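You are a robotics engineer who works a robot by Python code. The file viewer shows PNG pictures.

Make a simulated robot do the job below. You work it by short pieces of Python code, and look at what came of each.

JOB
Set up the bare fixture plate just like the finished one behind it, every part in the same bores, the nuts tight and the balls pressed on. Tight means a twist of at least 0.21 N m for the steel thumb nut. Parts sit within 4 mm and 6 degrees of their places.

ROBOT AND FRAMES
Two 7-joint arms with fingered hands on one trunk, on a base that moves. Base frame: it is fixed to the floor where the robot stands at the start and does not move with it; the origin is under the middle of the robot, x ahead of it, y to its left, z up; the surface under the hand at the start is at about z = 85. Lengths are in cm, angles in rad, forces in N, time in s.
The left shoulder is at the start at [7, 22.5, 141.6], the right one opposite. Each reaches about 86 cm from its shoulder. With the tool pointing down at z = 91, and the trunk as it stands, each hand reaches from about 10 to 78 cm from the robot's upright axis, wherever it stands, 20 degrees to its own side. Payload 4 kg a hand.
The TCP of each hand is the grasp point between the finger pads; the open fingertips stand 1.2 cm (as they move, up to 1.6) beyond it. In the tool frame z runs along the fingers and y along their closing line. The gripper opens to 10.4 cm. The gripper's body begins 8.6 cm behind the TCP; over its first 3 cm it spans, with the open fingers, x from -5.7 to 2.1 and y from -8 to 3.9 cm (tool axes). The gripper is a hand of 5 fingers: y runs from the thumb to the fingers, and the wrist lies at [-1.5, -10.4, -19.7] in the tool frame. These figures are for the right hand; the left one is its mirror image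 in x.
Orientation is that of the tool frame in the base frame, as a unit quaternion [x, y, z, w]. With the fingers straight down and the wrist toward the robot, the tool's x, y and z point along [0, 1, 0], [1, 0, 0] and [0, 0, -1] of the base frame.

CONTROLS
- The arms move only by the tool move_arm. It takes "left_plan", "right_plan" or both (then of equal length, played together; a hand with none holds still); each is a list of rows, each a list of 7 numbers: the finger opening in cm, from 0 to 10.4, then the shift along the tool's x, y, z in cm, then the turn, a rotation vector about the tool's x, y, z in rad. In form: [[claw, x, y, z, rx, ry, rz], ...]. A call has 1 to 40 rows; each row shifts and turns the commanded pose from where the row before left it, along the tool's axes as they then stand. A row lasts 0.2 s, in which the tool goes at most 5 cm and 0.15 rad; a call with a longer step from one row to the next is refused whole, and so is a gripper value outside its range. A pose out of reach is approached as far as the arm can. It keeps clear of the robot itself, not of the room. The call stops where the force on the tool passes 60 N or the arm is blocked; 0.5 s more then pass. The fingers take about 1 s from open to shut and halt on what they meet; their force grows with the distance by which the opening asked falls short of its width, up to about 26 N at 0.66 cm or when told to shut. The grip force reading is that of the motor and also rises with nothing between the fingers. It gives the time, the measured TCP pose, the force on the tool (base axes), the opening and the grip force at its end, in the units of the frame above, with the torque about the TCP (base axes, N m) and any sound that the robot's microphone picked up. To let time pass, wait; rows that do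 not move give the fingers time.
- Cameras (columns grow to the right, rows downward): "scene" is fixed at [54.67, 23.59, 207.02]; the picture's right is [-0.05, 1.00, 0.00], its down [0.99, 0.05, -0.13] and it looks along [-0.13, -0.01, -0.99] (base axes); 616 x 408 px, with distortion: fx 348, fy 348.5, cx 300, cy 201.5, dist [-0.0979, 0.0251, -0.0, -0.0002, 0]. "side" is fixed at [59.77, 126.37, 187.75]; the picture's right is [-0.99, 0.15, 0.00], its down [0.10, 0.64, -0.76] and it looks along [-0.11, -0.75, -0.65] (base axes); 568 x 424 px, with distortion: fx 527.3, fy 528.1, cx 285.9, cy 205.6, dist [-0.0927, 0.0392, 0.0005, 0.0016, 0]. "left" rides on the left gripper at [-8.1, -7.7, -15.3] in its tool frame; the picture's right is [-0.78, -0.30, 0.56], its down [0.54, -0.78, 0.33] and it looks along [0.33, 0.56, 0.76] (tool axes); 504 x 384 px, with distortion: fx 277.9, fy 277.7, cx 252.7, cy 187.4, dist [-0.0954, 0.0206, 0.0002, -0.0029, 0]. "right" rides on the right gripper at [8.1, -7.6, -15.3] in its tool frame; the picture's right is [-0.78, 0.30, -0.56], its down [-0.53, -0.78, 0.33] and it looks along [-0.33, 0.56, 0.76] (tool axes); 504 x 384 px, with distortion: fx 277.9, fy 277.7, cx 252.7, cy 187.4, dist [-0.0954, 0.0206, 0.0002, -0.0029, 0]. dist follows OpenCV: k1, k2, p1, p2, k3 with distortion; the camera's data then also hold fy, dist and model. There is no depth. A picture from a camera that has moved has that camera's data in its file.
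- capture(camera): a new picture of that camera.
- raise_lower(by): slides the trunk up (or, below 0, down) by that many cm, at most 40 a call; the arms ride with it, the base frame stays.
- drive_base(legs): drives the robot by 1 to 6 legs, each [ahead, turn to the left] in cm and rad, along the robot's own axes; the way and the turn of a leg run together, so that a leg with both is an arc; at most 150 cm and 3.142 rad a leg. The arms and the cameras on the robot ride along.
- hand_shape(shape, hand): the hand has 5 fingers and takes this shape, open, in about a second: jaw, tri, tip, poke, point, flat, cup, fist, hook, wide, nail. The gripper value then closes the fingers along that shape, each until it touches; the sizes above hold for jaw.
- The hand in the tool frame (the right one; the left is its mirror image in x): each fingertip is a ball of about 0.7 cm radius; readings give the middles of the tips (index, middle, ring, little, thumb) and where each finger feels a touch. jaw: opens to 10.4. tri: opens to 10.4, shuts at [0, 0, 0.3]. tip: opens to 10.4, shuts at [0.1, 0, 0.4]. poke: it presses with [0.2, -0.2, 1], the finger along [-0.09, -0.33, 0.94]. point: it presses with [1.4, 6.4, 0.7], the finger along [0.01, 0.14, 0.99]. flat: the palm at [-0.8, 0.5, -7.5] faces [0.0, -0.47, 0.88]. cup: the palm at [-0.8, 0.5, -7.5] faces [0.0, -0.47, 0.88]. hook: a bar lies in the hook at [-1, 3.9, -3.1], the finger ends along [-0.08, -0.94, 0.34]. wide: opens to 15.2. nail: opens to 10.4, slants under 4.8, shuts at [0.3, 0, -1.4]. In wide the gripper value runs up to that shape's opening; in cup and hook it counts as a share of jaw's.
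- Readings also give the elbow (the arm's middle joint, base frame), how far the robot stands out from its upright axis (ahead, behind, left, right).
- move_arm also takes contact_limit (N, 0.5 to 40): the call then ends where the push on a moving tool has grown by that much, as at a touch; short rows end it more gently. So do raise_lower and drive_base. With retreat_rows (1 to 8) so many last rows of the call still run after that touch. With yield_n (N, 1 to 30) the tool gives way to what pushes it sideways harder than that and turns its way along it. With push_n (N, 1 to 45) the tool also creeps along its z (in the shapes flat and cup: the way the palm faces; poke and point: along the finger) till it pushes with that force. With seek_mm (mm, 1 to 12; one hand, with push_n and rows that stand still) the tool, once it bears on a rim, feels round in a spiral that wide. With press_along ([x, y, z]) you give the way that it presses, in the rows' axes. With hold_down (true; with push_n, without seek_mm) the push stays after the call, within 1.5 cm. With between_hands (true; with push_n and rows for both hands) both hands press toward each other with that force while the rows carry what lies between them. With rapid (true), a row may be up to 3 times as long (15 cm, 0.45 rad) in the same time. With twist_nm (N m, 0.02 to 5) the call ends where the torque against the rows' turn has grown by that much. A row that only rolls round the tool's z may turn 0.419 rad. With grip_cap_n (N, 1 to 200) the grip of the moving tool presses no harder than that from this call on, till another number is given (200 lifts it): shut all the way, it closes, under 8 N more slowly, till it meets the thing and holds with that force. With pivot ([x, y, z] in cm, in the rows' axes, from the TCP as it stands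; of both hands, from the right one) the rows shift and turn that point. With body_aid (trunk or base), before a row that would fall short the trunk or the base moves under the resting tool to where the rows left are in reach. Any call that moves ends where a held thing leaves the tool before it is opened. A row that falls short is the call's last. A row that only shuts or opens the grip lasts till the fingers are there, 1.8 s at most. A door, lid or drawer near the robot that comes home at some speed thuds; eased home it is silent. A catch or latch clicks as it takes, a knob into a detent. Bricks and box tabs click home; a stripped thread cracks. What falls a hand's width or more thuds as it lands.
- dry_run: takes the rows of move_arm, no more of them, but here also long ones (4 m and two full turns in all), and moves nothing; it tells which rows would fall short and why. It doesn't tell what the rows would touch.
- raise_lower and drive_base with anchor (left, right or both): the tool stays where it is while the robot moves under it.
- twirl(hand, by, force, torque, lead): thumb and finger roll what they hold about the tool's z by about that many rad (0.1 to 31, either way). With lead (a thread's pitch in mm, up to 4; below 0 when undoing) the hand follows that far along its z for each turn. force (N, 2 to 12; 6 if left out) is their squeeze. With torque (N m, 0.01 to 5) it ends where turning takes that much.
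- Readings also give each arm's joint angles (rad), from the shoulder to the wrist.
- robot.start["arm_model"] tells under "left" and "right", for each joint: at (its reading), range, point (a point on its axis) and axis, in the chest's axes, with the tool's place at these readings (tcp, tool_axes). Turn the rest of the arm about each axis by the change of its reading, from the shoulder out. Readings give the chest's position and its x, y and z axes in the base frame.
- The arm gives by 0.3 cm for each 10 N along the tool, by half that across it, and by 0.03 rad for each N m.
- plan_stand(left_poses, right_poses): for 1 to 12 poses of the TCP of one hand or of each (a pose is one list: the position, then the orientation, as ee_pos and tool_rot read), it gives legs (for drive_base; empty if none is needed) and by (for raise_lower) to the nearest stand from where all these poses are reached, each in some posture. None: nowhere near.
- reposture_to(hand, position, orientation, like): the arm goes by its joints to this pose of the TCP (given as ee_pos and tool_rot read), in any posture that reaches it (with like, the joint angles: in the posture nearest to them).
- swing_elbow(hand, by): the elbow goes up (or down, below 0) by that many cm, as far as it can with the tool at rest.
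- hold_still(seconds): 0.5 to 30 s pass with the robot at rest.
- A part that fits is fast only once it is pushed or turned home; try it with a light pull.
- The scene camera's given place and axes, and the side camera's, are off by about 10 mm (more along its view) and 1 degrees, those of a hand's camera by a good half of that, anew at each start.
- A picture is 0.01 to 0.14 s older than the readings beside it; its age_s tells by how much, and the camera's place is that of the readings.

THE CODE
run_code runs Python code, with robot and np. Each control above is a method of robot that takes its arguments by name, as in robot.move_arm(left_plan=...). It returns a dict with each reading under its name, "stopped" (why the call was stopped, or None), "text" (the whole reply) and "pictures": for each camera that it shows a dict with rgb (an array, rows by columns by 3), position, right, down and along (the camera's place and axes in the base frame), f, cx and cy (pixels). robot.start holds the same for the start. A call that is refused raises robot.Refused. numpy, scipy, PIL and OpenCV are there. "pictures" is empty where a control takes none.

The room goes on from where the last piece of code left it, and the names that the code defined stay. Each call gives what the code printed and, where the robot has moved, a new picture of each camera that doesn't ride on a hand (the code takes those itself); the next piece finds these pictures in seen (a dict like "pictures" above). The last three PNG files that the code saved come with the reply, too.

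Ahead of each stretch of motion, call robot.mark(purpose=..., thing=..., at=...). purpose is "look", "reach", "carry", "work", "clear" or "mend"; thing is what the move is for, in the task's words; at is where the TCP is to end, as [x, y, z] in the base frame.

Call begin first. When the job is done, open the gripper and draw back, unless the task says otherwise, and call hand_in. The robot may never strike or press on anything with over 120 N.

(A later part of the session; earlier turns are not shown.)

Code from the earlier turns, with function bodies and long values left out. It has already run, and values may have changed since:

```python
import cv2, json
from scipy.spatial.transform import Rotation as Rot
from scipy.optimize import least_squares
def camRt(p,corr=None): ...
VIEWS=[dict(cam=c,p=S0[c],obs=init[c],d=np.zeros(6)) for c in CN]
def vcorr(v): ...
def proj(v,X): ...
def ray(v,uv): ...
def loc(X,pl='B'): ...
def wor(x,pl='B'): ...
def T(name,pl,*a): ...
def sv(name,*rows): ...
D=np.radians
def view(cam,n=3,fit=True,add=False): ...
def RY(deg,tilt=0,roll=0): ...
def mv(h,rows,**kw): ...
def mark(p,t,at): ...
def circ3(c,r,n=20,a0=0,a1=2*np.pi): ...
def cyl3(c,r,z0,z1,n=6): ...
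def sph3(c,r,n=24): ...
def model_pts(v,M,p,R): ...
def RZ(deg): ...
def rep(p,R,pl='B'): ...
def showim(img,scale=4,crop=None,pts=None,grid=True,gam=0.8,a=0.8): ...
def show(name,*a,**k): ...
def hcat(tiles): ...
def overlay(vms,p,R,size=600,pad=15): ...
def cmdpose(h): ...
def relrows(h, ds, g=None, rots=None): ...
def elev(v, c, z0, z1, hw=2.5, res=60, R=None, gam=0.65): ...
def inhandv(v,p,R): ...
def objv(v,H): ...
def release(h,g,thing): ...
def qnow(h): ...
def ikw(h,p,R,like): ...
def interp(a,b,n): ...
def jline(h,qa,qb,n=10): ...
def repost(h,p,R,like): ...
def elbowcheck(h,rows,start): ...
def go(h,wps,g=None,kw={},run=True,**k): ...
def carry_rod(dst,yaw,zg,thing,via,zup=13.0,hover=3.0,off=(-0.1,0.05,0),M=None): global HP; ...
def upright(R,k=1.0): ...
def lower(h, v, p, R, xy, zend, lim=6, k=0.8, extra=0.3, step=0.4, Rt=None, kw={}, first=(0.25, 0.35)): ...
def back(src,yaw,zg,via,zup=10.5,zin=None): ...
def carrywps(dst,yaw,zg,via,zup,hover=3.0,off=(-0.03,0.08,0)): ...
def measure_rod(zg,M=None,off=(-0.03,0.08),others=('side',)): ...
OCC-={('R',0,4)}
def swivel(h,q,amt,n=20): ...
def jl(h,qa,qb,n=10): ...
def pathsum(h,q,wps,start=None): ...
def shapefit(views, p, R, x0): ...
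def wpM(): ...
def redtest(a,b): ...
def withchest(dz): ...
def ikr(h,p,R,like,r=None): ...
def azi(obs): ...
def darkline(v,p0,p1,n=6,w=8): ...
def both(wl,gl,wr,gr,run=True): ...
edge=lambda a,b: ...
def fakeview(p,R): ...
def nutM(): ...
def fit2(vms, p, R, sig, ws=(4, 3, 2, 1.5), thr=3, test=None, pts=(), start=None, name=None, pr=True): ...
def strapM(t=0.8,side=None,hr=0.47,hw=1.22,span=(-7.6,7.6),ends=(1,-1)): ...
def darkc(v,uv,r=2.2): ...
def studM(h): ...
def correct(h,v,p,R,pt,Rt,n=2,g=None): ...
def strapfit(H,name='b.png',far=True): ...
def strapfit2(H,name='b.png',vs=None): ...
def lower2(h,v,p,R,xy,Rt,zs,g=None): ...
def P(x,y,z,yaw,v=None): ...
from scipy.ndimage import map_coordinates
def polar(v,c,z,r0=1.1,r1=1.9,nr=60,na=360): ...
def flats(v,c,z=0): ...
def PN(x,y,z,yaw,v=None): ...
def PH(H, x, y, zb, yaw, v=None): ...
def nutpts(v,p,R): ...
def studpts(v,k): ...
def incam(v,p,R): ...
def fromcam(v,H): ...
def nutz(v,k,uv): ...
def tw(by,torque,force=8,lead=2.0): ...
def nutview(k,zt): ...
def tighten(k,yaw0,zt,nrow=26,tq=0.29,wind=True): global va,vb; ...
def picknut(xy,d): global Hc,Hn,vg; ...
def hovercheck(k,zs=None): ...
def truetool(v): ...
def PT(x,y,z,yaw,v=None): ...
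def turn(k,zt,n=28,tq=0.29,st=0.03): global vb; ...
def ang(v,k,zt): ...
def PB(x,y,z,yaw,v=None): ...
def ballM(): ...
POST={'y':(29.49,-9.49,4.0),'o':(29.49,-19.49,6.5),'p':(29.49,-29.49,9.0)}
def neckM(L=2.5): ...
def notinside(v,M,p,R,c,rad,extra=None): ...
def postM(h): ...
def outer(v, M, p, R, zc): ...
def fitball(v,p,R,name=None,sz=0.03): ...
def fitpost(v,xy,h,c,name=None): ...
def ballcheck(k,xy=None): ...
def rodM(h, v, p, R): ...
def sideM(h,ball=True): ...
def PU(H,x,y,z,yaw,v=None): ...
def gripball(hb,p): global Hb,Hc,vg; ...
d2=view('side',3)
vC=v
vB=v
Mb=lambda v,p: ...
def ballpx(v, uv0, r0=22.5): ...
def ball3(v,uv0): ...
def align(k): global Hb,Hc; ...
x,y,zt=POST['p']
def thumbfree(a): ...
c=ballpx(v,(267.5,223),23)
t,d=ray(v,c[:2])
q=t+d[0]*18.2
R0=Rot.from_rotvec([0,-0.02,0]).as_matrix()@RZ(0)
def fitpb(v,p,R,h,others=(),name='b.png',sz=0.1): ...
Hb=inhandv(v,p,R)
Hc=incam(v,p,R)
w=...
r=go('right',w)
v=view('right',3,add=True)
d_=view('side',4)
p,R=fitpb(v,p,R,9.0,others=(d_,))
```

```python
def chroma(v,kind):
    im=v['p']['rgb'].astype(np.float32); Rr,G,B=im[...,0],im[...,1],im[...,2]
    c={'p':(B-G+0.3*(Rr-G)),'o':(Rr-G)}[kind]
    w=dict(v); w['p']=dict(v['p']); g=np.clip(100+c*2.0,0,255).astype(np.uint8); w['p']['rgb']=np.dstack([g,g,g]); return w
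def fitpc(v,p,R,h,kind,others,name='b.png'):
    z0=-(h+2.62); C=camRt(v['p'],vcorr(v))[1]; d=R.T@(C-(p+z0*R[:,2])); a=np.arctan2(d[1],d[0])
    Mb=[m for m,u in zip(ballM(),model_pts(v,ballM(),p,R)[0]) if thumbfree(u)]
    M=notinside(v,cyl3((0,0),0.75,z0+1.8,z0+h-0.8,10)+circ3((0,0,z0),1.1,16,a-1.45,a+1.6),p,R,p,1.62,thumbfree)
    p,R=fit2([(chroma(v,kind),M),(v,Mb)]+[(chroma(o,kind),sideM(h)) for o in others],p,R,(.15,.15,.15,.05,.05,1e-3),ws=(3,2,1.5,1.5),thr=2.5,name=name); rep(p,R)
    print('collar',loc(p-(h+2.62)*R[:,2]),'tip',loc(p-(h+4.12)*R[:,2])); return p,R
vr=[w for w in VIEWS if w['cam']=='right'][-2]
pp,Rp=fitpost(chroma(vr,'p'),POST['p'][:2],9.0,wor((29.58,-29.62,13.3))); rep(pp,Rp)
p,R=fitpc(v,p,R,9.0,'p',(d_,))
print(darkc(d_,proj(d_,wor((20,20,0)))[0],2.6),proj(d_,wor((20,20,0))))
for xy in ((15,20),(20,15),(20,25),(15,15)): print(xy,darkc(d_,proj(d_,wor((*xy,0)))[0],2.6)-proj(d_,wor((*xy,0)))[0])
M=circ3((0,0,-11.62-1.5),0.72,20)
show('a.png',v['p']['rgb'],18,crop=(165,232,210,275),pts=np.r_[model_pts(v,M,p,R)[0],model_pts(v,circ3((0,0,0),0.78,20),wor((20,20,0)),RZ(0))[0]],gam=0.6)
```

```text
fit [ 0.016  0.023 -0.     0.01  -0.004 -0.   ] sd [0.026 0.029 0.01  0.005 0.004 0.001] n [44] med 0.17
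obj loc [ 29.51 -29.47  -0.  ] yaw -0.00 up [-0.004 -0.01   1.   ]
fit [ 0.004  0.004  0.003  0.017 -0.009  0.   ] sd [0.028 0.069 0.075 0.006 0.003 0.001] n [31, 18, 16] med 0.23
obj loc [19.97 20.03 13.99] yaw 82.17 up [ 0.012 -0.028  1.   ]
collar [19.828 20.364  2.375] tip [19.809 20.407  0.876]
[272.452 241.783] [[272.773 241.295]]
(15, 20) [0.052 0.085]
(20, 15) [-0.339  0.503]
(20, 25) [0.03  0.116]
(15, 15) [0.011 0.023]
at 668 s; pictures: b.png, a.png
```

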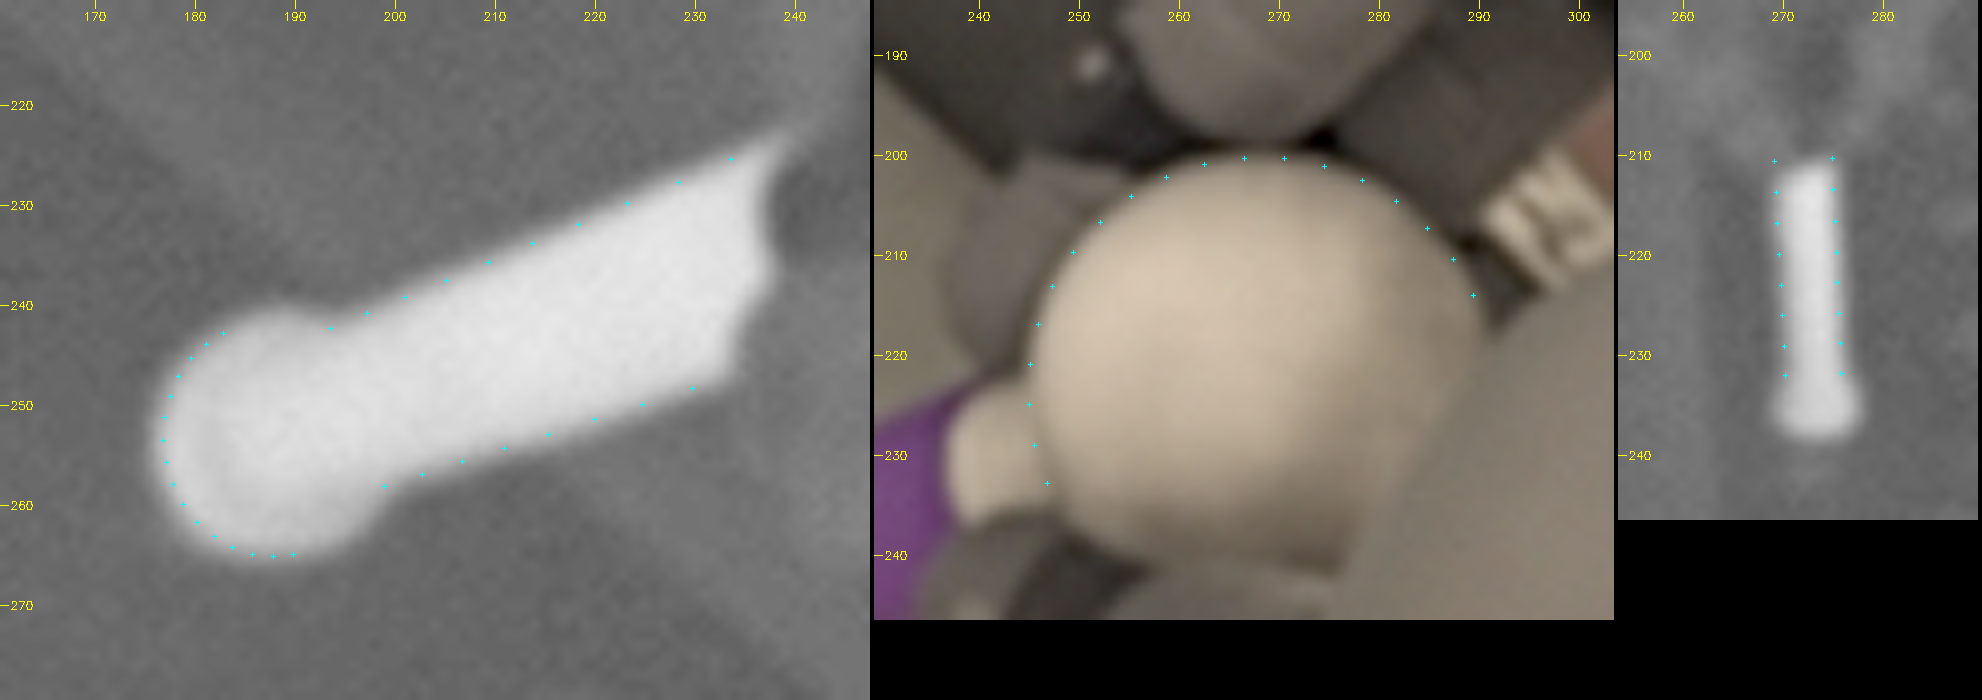

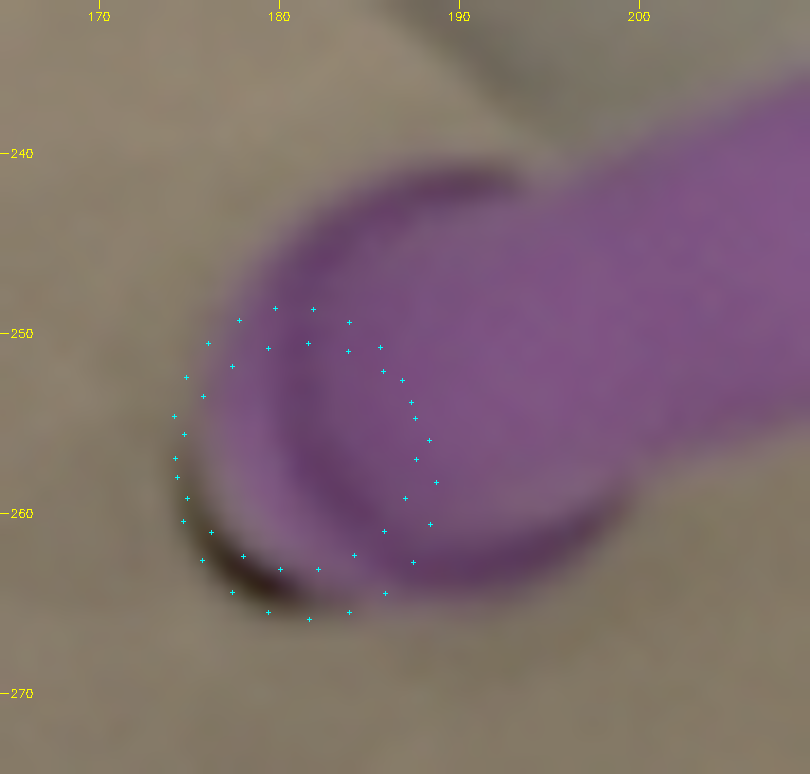

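```python
Hc=incam(v,p,R)
rows=lower2('right',v,p,R,(20,20),upright(R,0.9),[13.5])
rows=[[0]+[a/2 for a in rows[0][1:]]]*2
r=mv('right',rows)
v=view('right',3); p,R=fromcam(v,Hc); rep(p,R); d_=view('side',4)
p,R=fitpc(v,p,R,9.0,'p',(d_,))
sv('a.png',hcat([showim(v['p']['rgb'],16,crop=(165,232,210,275),pts=model_pts(v,circ3((0,0,0),0.78,20),wor((20,20,0)),RZ(0))[0],gam=0.6),elev(d_,wor((20,20,0)),-1,16,hw=2,res=40)]))
```

```text
t 668.5 stopped: None
  right loc [19.56 19.99 12.19] yaw 10.0 zax [ 0.054 -0.051 -0.997] F [0.4, -0.2, -2.3] M [0.0, 0.01, 0.01] open 1.24 gf 9.6 elb [26.88, -6.88, 110.89]
  > right_touch: [[0.71, 1.29, -0.51], [-0.6, 0.96, -0.14], -, -, [0.06, -0.8, -0.62]]
  > right joints allow a turn about the tool's z of: [0.524, -4.712]
  > stops so far: 1
right bores 21 rms before 0.55 after 0.08 d [ 0.056  0.027 -0.076  0.001  0.001  0.002]
obj loc [19.98 19.92 13.56] yaw 82.14 up [ 0.002 -0.008  1.   ]
fit [ 0.008  0.05   0.057  0.004 -0.004 -0.   ] sd [0.028 0.064 0.068 0.005 0.003 0.001] n [34, 18, 16] med 0.16
obj loc [19.93 19.94 13.62] yaw 82.14 up [ 0.005 -0.012  1.   ]
collar [19.872 20.075  1.999] tip [19.865 20.093  0.499]
at 669 s; pictures: scene, side, b.png, a.png
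```

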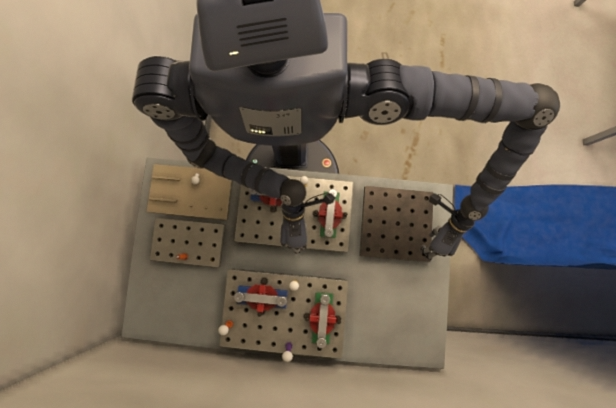

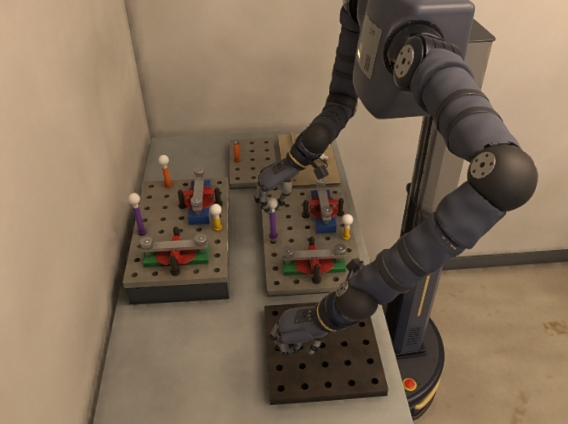

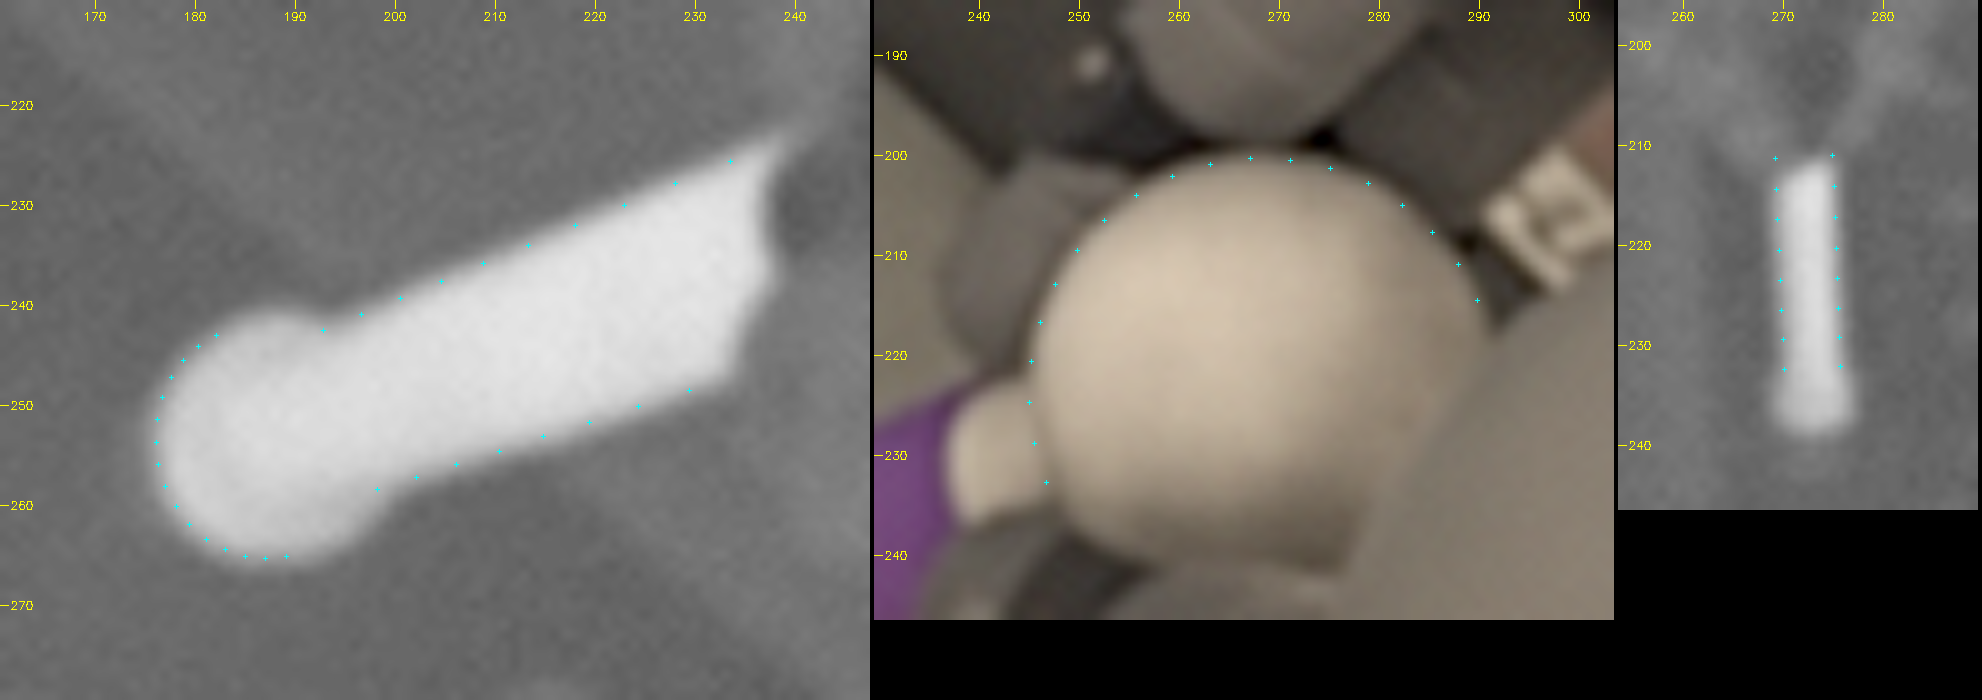

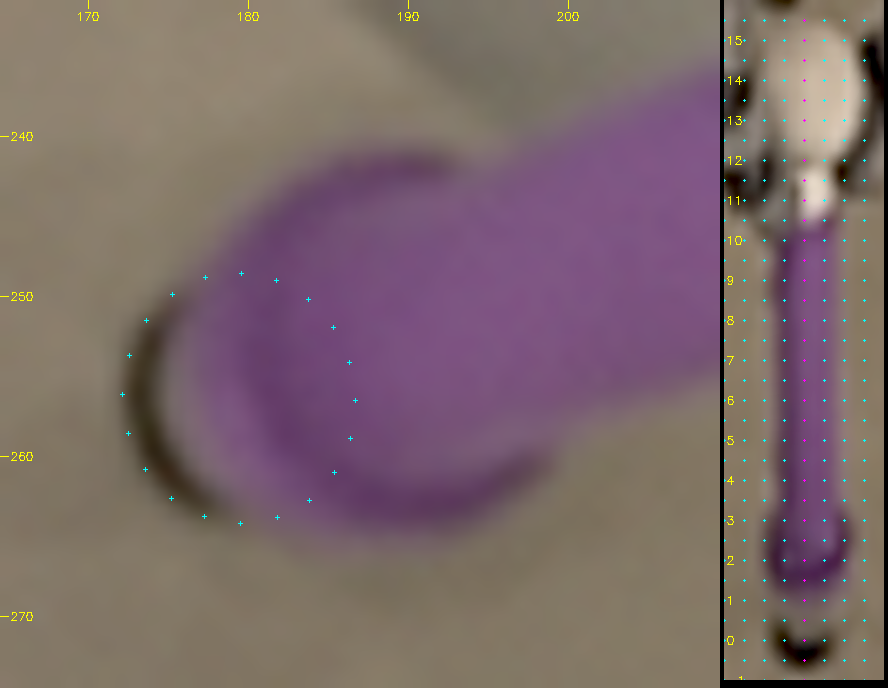

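```python
Hc=incam(v,p,R)
r=mv('right',relrows('right',[(0.11,-0.06,-0.2),(0,0,-0.25),(0,0,-0.25)]+[(0,0,-0.28)]*5),contact_limit=4); print(r['right_fingertips'])
v=view('right',3); p,R=fromcam(v,Hc); rep(p,R); d_=view('side',4)
p,R=fitpc(v,p,R,9.0,'p',(d_,),name=None)
sv('a.png',hcat([showim(v['p']['rgb'],6,crop=(165,180,305,295),gam=0.6),elev(d_,wor((20,20,0)),-1,16,hw=2,res=40),elev(d_,wor((20,20,0),'F'),-1,16,hw=2,res=40)]))
```

```text
t 670.6 stopped: None
  right loc [19.74 20.04 10.01] yaw 10.0 zax [ 0.058 -0.052 -0.997] F [0.5, -0.5, 1.8] M [0.0, -0.04, 0.02] open 1.25 gf 9.4 elb [26.57, -6.91, 110.87]
  > right_touch: [[0.53, 1.22, -0.51], [-0.62, 0.77, 0.13], -, -, [0.02, -0.69, -0.75]]
  > right joints allow a turn about the tool's z of: [0.524, -4.538]
  > stops so far: 1
[[0.84, 1.1, 0.24], [-0.88, 1.12, 0.31], [-2.48, -0.35, -6.62], [-3.74, -0.64, -7.08], [0.05, -0.89, 0.18]]
right bores 20 rms before 0.36 after 0.07 d [-0.035 -0.025 -0.057  0.001  0.002  0.001]
obj loc [20.1  19.92 11.47] yaw 82.14 up [ 0.004 -0.011  1.   ]
fit [ 0.018  0.042  0.148 -0.001  0.003  0.   ] sd [0.028 0.065 0.068 0.005 0.003 0.001] n [34, 19, 16] med 0.18
obj loc [20.06 19.94 11.62] yaw 82.14 up [ 0.003 -0.008  1.   ]
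collar [20.034 20.032  0.003] tip [20.03  20.044 -1.497]
at 671 s; pictures: scene, side, a.png
```

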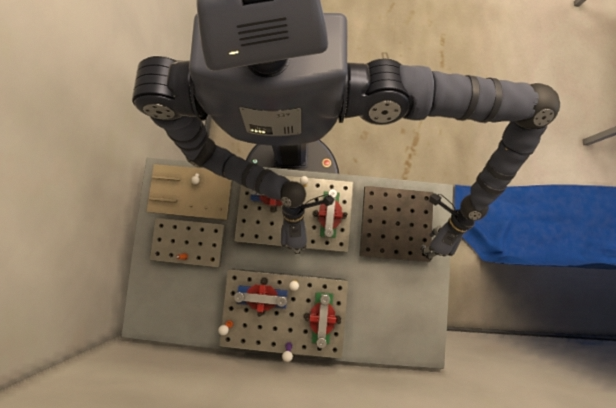

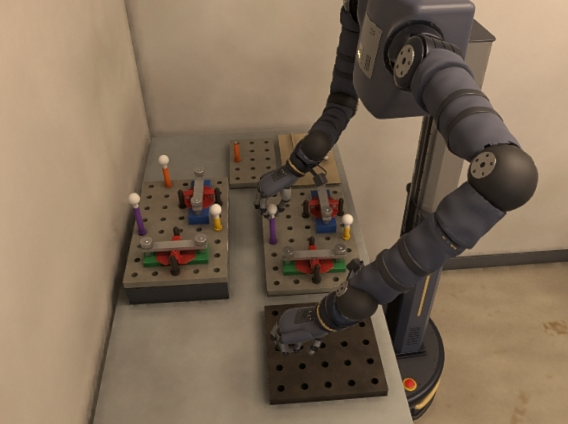

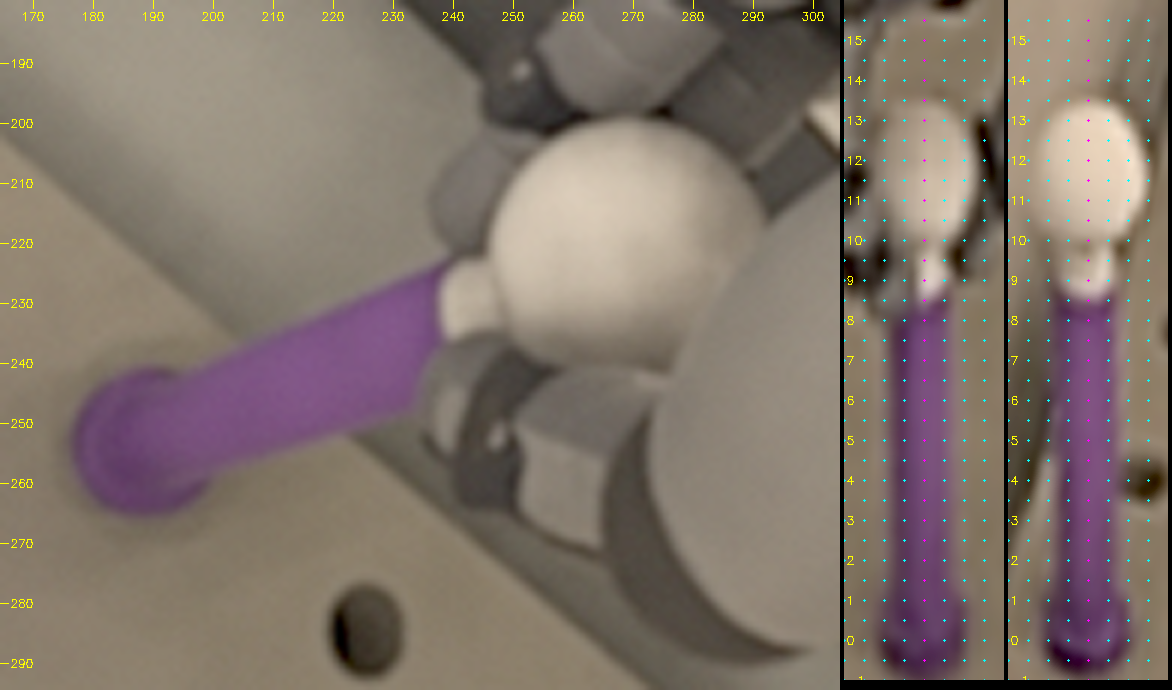

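```python
s_=view('scene',5)
c0=wor((1.9,-19.6,-0.05))
X=T('ball','B',(vC,(277.3,343)),(s_,darkc(dict(p=dict(rgb=255-s_['p']['rgb'])),(196,179),4.2)),(d2,(319.9,155.7)))
pc,_=fit2([(vC,ballM()),(s_,ballM()[::2]),(d2,ballM()[::2])],X,RZ(0),(.3,.3,.3,1e-3,1e-3,1e-3),ws=(2,1.5,1.5)); print(loc(pc))
def Rneck(az,el):
    n=np.array([np.cos(D(el))*np.cos(D(az)),np.cos(D(el))*np.sin(D(az)),-np.sin(D(el))]); z=-n; yv=np.cross([0,0,1.],z); yv/=np.linalg.norm(yv); return RZ(0)@np.stack([np.cross(yv,z),yv,z],1)
Rc=Rneck(160,18)
def neckvis(w,p,R): return notinside(w,cyl3((0,0),0.7,-2.45,-1.5,6)+circ3((0,0,-2.5),0.7,20),p,R,p,1.6)
sv('a.png',overlay([(w,ballM()[::2]+neckvis(w,pc,Rc)) for w in (vC,vB,s_,d2)],pc,Rc,size=450))
```

```text
ball [  1.73 -19.28   0.02] w [ 30.39 -15.46  87.21] [0.2  0.48 0.3 ]
fit [0.04  0.003 0.028 0.    0.    0.   ] sd [0.075 0.06  0.125 0.001 0.001 0.001] n [23, 18, 17] med 0.63
[  1.77  -19.281   0.051]
at 671 s; pictures: a.png
```

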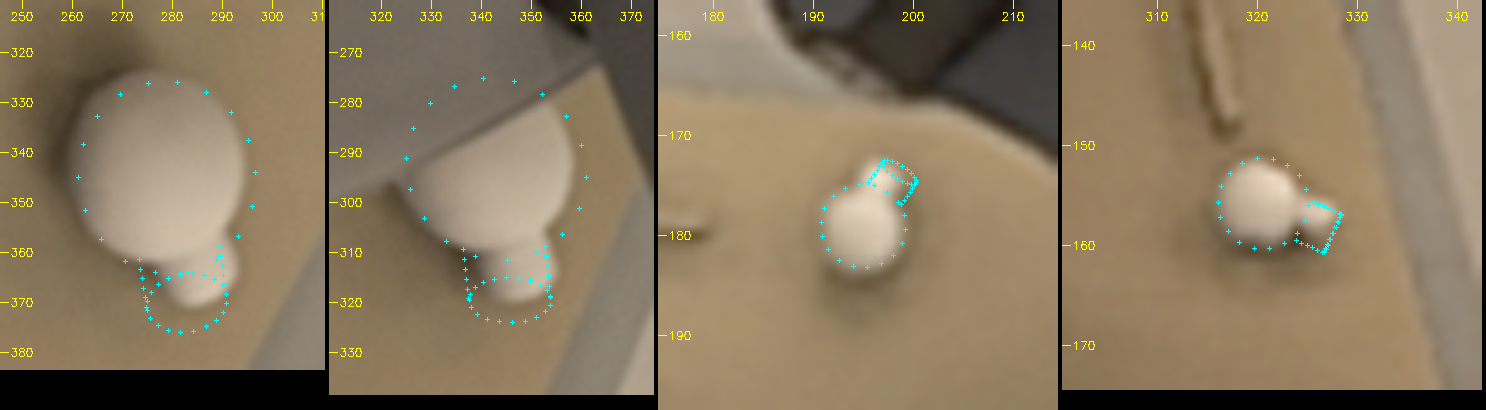

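```python
def vis(w,M,p,R,f): return [m for m,u in zip(M,model_pts(w,M,p,R)[0]) if f(u)]
fB=lambda u:(u[1]>298-(u[0]-323)*0.6+2) and not(u[1]>305 and 333<u[0]<356)
fC=lambda u:not(u[1]>355 and 272<u[0]<294)
pc,_=fit2([(vC,vis(vC,ballM(),pc,Rc,fC)),(vB,vis(vB,ballM(),pc,Rc,fB)),(s_,ballM()[::3]),(d2,ballM()[::3])],pc,RZ(0),(.3,.3,.3,1e-3,1e-3,1e-3),ws=(4,3,2,1.5)); print(loc(pc))
Rc=Rneck(168,15)
tiles=[]
for w,sc_ in ((vC,9),(vB,9),(s_,24),(d2,24)):
    u=proj(w,pc-1.0*Rc[:,2])[0]; h=270/sc_; cr=(u[0]-h*0.8,u[1]-h,u[0]+h*0.8,u[1]+h)
    tiles.append([showim(w['p']['rgb'],sc_,crop=cr,gam=0.6,a=1.2),showim(w['p']['rgb'],sc_,crop=cr,gam=0.6,a=1.2,pts=model_pts(w,ballM()[::2]+neckvis(w,pc,Rc),pc,Rc)[0])])
sv('a.png',hcat([t[0] for t in tiles]),hcat([t[1] for t in tiles]))
```

```text
fit [ 0.14  -0.074 -0.24   0.     0.     0.   ] sd [0.052 0.045 0.067 0.001 0.001 0.001] n [28, 12, 12, 12] med 0.34
[  1.91  -19.355  -0.189]
at 671 s; pictures: a.png
```

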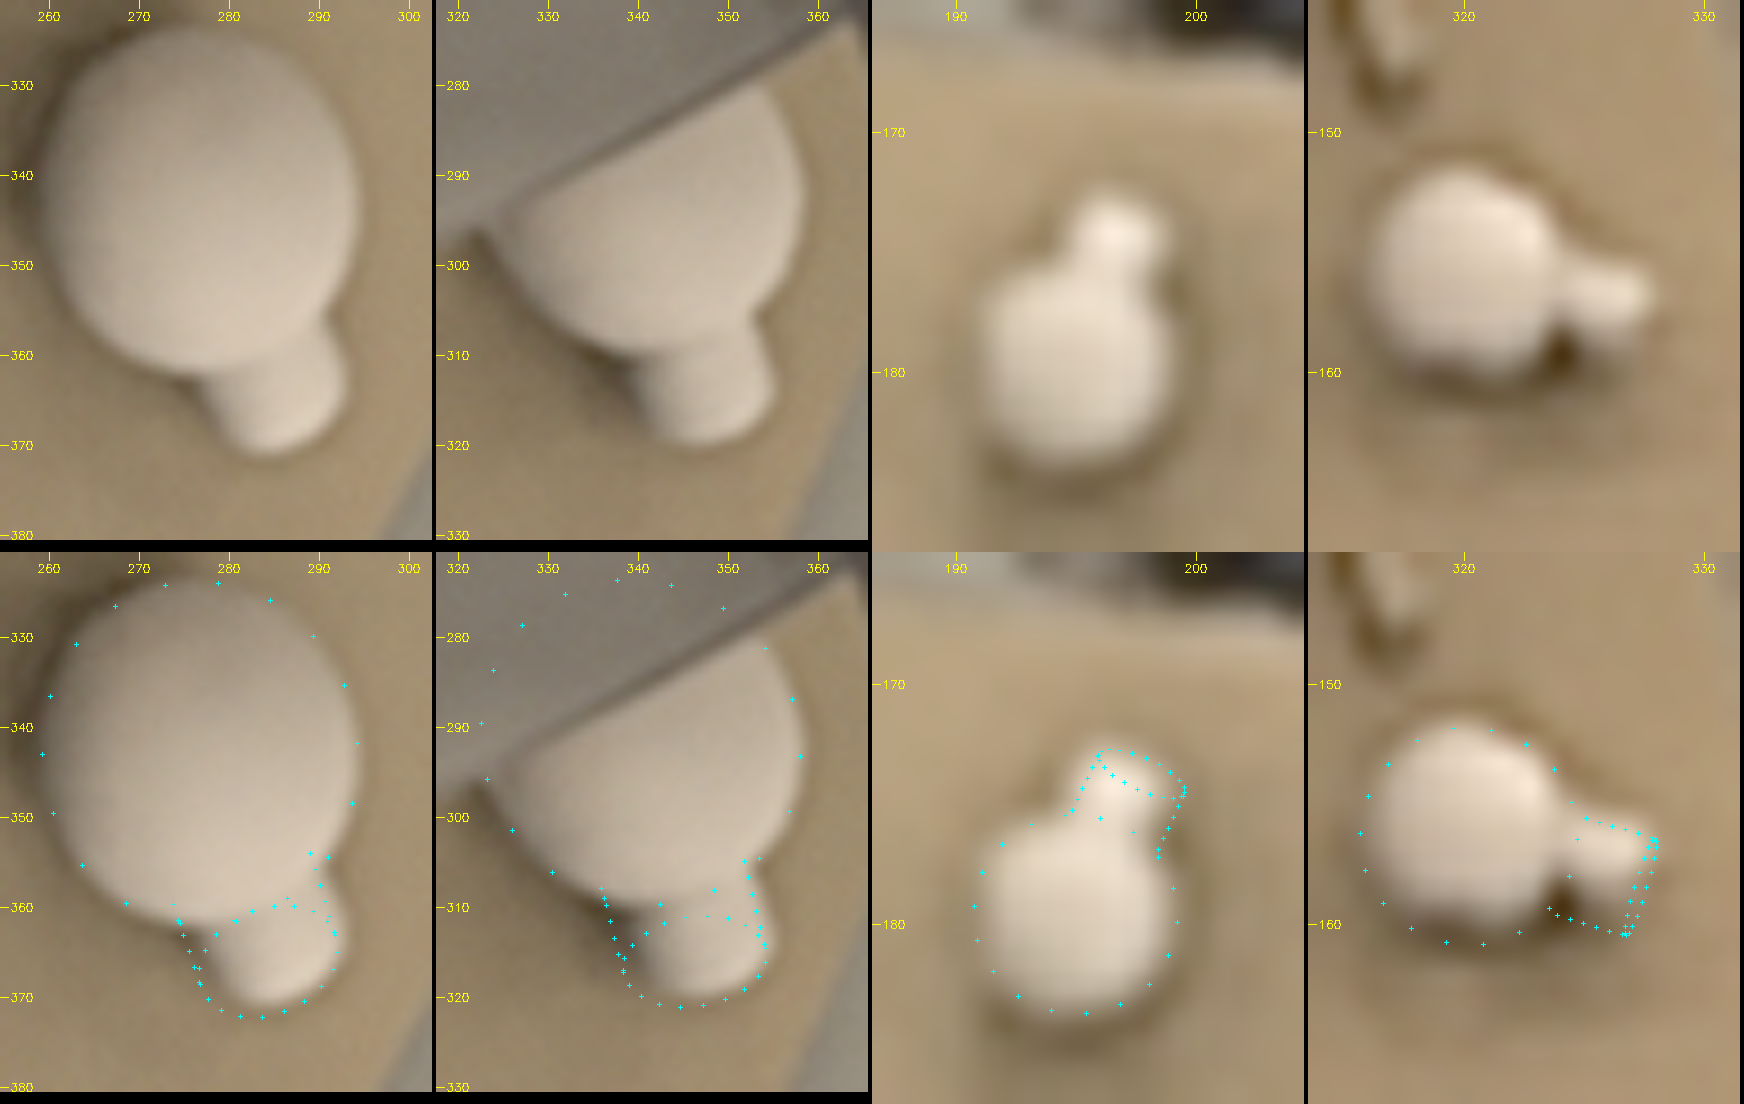

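```python
tiles=[]
for k in 'op':
    x,y,zt=POST[k]; c=wor((x,y,zt+0.4)); cand=[]
    for i,w in enumerate(VIEWS+[vC]):
        if w['cam']!='right': continue
        C=camRt(w['p'],vcorr(w)); X=C[0].T@(c-C[1])
        if X[2]>5 and abs(X[0]/X[2])<1 and abs(X[1]/X[2])<0.75:
            u=proj(w,c)[0]
            if 10<u[0]<495 and 8<u[1]<375 and not(u[0]>265 and u[1]>130): cand.append((X[2],i,u,w))
    cand.sort(key=lambda a:a[0])
    for d,i,u,w in cand[:4]:
        s=int(d*0.62); h=150/s; tiles.append(showim(w['p']['rgb'],s,crop=(u[0]-h,u[1]-h,u[0]+h,u[1]+h),gam=0.6,a=1.3,grid=False)); print(k,i,round(d,1))
sv('a.png',hcat(tiles[:4]),hcat(tiles[4:]))
def RT(yaw,al): return RY(yaw)@Rot.from_rotvec([0,-D(al),0]).as_matrix()
print((RZ(0).T@RT(-101,30))[:,2])
q0=pathsum('right',qnow('right'),[P(20,20,14.8,10),P(18,10,14,-20),P(12,-6,10,-60)])
for al in (0,10,20,30):
    print(al); R_=RT(-101,al); q=pathsum('right',q0,[(pc-6*R_[:,2],R_),(pc,R_)])
    for yw in (-100,-70,-40):
        R2=RT(yw,al-72); c=wor((29.5,-19.5,11)); print('  press',yw,end=''); pathsum('right',q,[(pc+[0,0,6],R_),(wor((18,-19,12)),RT((yw-101)/2,al-45)),(c,R2),(c-[0,0,1.9],R2)])
```

```text
o 42 16.5
o 13 24.1
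o 14 24.5
o 35 24.9
p 42 21.4
p 35 29.1
p 34 29.2
p 23 33.8
[-0.491  0.095 -0.866]
   elbow y -13.8..-6.4 zmin 110.8 margin 0.17 end [ 11. -14. 114.] [-0.41  0.28 -0.63  2.23 -0.69 -1.83  1.65]
0
   elbow y -14.4..-13.2 zmin 114.1 margin 0.17 end [  4. -13. 118.] [-0.69  0.23 -0.19  1.99 -0.49 -1.63  2.18]
  press -100   elbow y -13.9..-12.1 zmin 112.4 margin -0.19 end [ 14. -12. 112.] [-0.32  0.21 -0.31  1.62 -1.32 -1.19  3.19]
  press -70   elbow y -19.4..-13.4 zmin 116.2 margin -0.38 end [ 10. -19. 116.] [-0.49  0.42 -0.19  1.68 -1.48 -0.63  3.38]
  press -40   elbow y -23.8..-12.0 zmin 113.4 margin 0.09 end [ 12. -12. 113.] [-0.41  0.16  0.4   1.54 -1.16  0.55  2.68]
10
   elbow y -13.8..-12.1 zmin 114.0 margin 0.08 end [  6. -12. 116.] [-0.6   0.19 -0.14  1.96 -0.42 -1.77  1.99]
  press -100   elbow y -12.8..-11.8 zmin 112.4 margin 0.09 end [ 14. -12. 112.] [-0.33  0.2  -0.27  1.73 -1.14 -1.2   2.91]
  press -70   elbow y -19.0..-12.3 zmin 115.9 margin 0.13 end [  9. -18. 116.] [-0.51  0.36 -0.1   1.8  -1.08 -0.57  2.84]
  press -40   elbow y -25.4..-12.3 zmin 116.2 margin 0.13 end [ 10. -23. 118.] [-0.53  0.54  0.05  1.67 -0.63  0.09  2.4 ]
20
   elbow y -13.7..-11.3 zmin 113.9 margin -0.05 end [  9. -11. 114.] [-0.51  0.17 -0.1   1.89 -0.39 -1.9   1.83]
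  press -100   elbow y -12.1..-11.5 zmin 112.2 margin -0.02 end [ 15. -12. 112.] [-0.3   0.19 -0.23  1.81 -0.96 -1.26  2.64]
  press -70   elbow y -18.8..-11.5 zmin 114.6 margin -0.01 end [ 10. -18. 116.] [-0.49  0.38 -0.1   1.9  -0.74 -0.71  2.42]
  press -40   elbow y -27.2..-11.5 zmin 114.6 margin -0.01 end [ 12. -27. 121.] [-0.54  0.69 -0.06  1.79 -0.24 -0.18  2.03]
30
   elbow y -13.6..-10.9 zmin 112.8 margin -0.16 end [ 12. -11. 113.] [-0.41  0.16 -0.08  1.79 -0.37 -2.02  1.7 ]
  press -100   elbow y -11.9..-11.1 zmin 111.8 margin -0.16 end [ 16. -11. 112.] [-0.26  0.18 -0.2   1.86 -0.8  -1.38  2.4 ]
  press -70   elbow y -18.4..-11.1 zmin 113.2 margin -0.15 end [ 12. -18. 115.] [-0.44  0.38 -0.1   1.96 -0.53 -0.89  2.12]
  press -40   elbow y -27.3..-11.1 zmin 113.2 margin -0.14 end [ 12. -27. 121.] [-0.51  0.7  -0.06  1.88 -0.01 -0.42  1.71]
at 671 s; pictures: a.png
```

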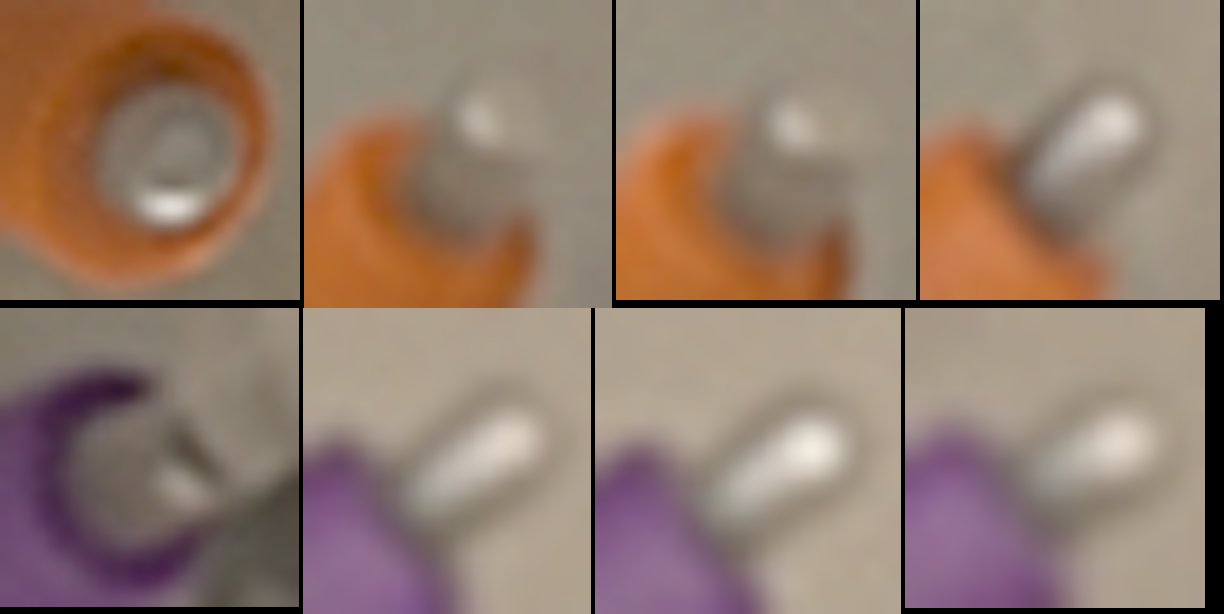

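```python
r=release('right',4.5,'purple post with its ball')
tp,TR=cmdpose('right'); Rg=RT(-98,13); OFFB=np.array((0.05,0.0,0.15)); pg=pc-Rg@OFFB
w=[(tp+[0,0,2.0],TR,1.2),(tp+[0,0,4.6],TR,2.0),P(18,9,14,-22),P(11,-8,10,-65),(pg-6*Rg[:,2],Rg,2.5),(pg-3.0*Rg[:,2],Rg,1.3)]
mark('mend','ball',pg)
r=go('right',w); print(r['right_fingertips'],r['right_joint angles'])
v=view('right',3,add=True); vH=v; tp,TR=truetool(v); print(loc(tp))
show('a.png',v['p']['rgb'],7,crop=(180,190,300,300),pts=model_pts(v,ballM()[::2]+neckM(),pc,Rneck(169,18))[0],gam=0.6)
show('b.png',v['p']['rgb'],2,gam=0.7)
```

```text
t 672.5 stopped: None
  right loc [19.78 20.    9.82] yaw 10.0 zax [ 0.056 -0.052 -0.997] F [-0.3, 0.7, 0.0] M [-0.03, 0.02, 0.0] open 4.44 gf 0.1 elb [26.57, -6.91, 110.87]
  > left_mean force: [0.0, 0.0, 0.23]
  > right_mean force: [0.24, -0.2, 0.44]
  > right joints allow a turn about the tool's z of: [0.524, -4.538]
  > stops so far: 1
  sim elbow y min -14.1 max -6.3, z min 110.8, wrist y min -6.1, margin 0.05, end [  7. -13. 116.] [-0.59  0.22 -0.14  2.05 -0.41 -1.88  1.88]
t 677.5 stopped: None
  right loc [  2.57 -19.31   2.89] yaw -97.9 zax [-0.223  0.047 -0.974] F [-1.2, 0.9, 0.1] M [-0.04, 0.01, 0.01] open 4.45 gf 0.1 elb [6.17, -12.04, 115.73]
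  > right joints allow a turn about the tool's z of: [0.524, -2.443]
  > stops so far: 1
[[0.93, 2.85, 0.32], [-0.97, 2.94, 0.43], [-2.53, -0.78, -5.49], [-3.53, -0.78, -6.18], [0.03, -3.02, 0.29]] [-0.59, 0.183, -0.119, 2.049, -0.443, -1.868, 1.84]
right bores 0
[  2.397 -19.431   2.886]
at 678 s; pictures: scene, side, a.png, b.png
```

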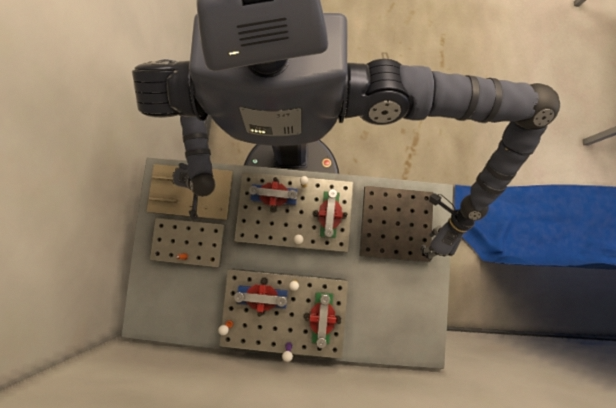

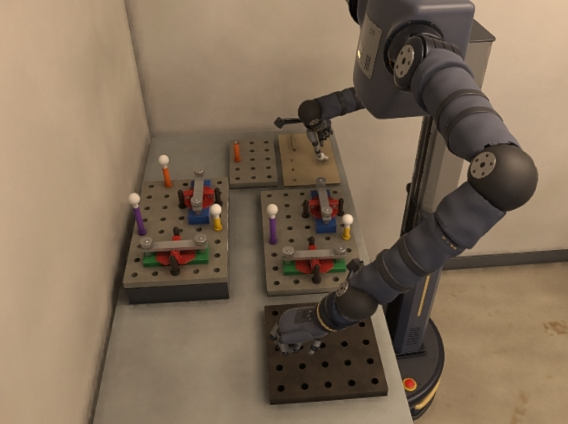

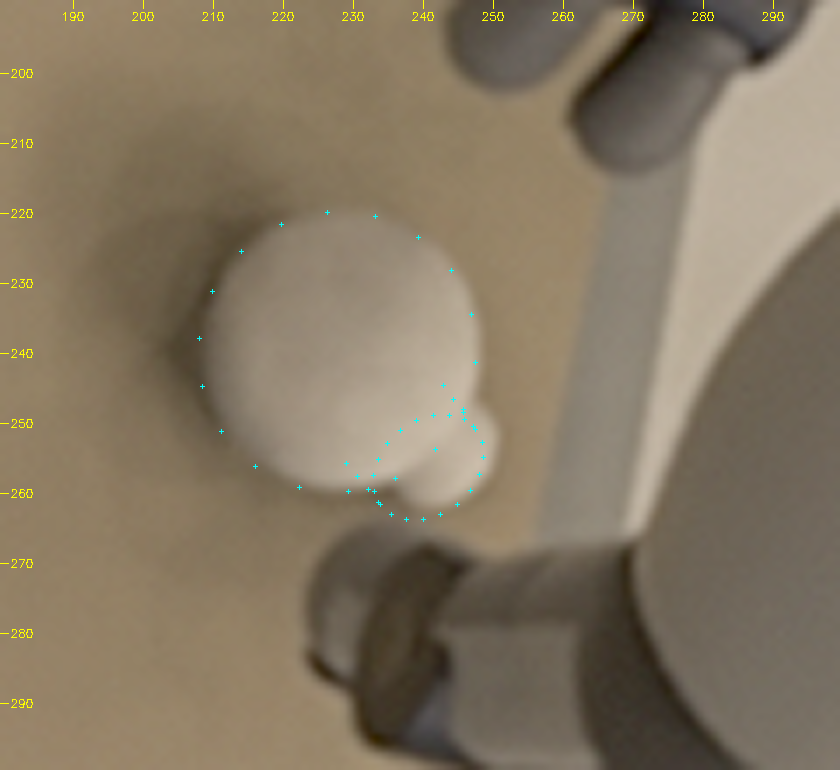

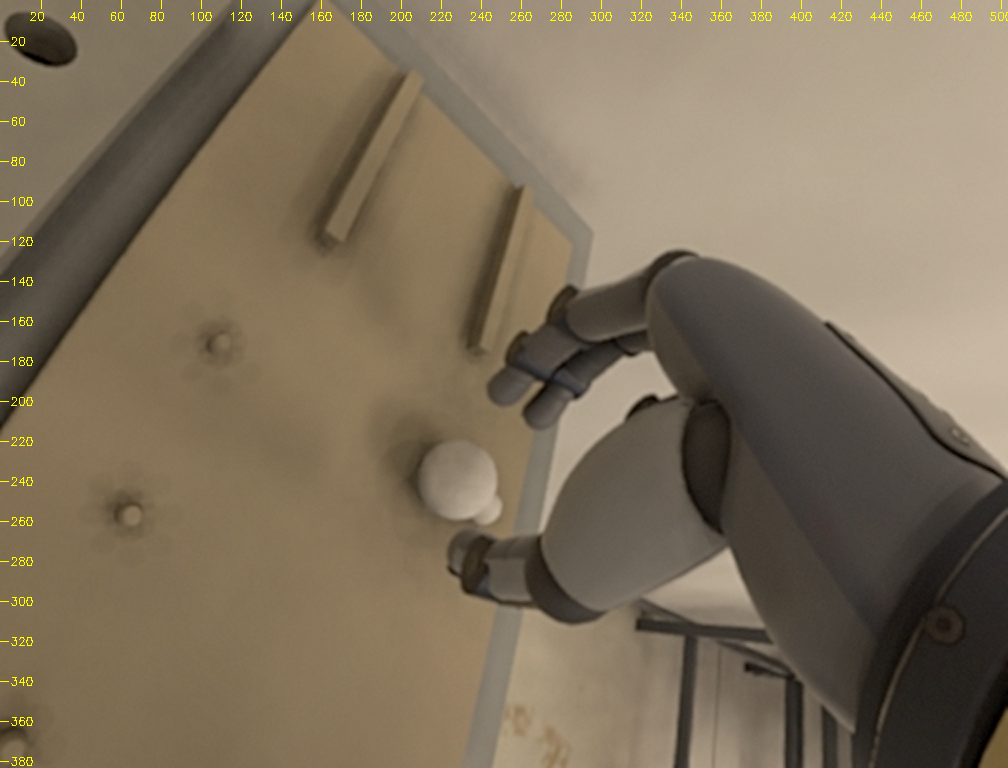

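```python
fH=lambda u:not(u[1]>246 and u[0]>233)
cen={}
for nm,w,f in (('H',vH,fH),('C',vC,fC),('B',vB,fB)):
    q,_=fit2([(w,vis(w,ballM(),pc,Rc,f))],pc,RZ(0),(.2,.2,.03,1e-3,1e-3,1e-3),ws=(2,1.5,1.5),pr=False); cen[nm]=q; print(nm,loc(q))
def neckedges(w,q,R,L=2.55,rn=0.68):
    # outline of the neck outside the ball: radial search about the projected end centre
    g=cv2.GaussianBlur(w['p']['rgb'].astype(np.float32)[...,2],(0,0),0.5); ce=proj(w,q-(L-0.2)*R[:,2])[0]; cb=proj(w,q)[0]
    dist=np.linalg.norm(q-camRt(w['p'],vcorr(w))[1]); ob=model_pts(w,sph3((0,0,0),1.56,60),q,R)[0].astype(np.float32); out=[]
    for a in np.linspace(0,2*np.pi,40,endpoint=False):
        s=np.arange(3,13,0.25); X=ce[0]+s*np.cos(a);Y=ce[1]+s*np.sin(a); dI=-np.gradient(map_coordinates(g,[Y,X],order=1)); k=np.argmax(dI)
        if dI[k]>1.5 and 0<k<len(s)-1 and cv2.pointPolygonTest(ob,(float(X[k]),float(Y[k])),False)<0: out.append((X[k],Y[k]))
    return np.array(out)
def hull(w,q,R,L,rn):
    t=np.linspace(0,2*np.pi,48,endpoint=False); X=np.r_[[q+R@[rn*np.cos(a),rn*np.sin(a),-1.2] for a in t],[q+R@[rn*np.cos(a),rn*np.sin(a),-L] for a in t]]
    return cv2.convexHull(proj(w,X).astype(np.float32))
R1=Rneck(172,13); VW={'H':vH,'C':vC,'B':vB}; E={k:neckedges(VW[k],cen[k],R1) for k in VW}; print({k:len(E[k]) for k in E})
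def res(x):
    R=Rneck(x[0],x[1]); return np.concatenate([[cv2.pointPolygonTest(hull(VW[k],cen[k],R,x[2],x[3]),(float(e[0]),float(e[1])),True) for e in E[k]] for k in VW]+[[(x[2]-2.55)/0.1*0.5,(x[3]-0.68)/0.05*0.5]])
s=least_squares(res,[172,13,2.55,0.68],loss='soft_l1',f_scale=0.5,diff_step=3e-3); print(s.x,np.abs(s.fun).mean()); Rc=Rneck(*s.x[:2]); LN,RN=s.x[2:]
tiles=[]
for k,w in VW.items():
    u=proj(w,cen[k]-1.6*Rc[:,2])[0]; tiles.append(showim(w['p']['rgb'],11,crop=(u[0]-22,u[1]-22,u[0]+22,u[1]+22),pts=np.r_[hull(w,cen[k],Rc,LN,RN)[::2,0]],gam=0.6))
sv('a.png',hcat(tiles))
print('in hand',inhandv(vH,cen['H'],Rc)[0])
```

```text
H [  1.822 -19.407  -0.195]
C [  1.909 -19.343  -0.194]
B [  1.923 -19.392  -0.19 ]
{'H': 23, 'C': 27, 'B': 31}
[172.389  13.431   2.486   0.614] 0.4282451123468688
in hand [0.141 0.076 3.131]
at 678 s; pictures: a.png
```

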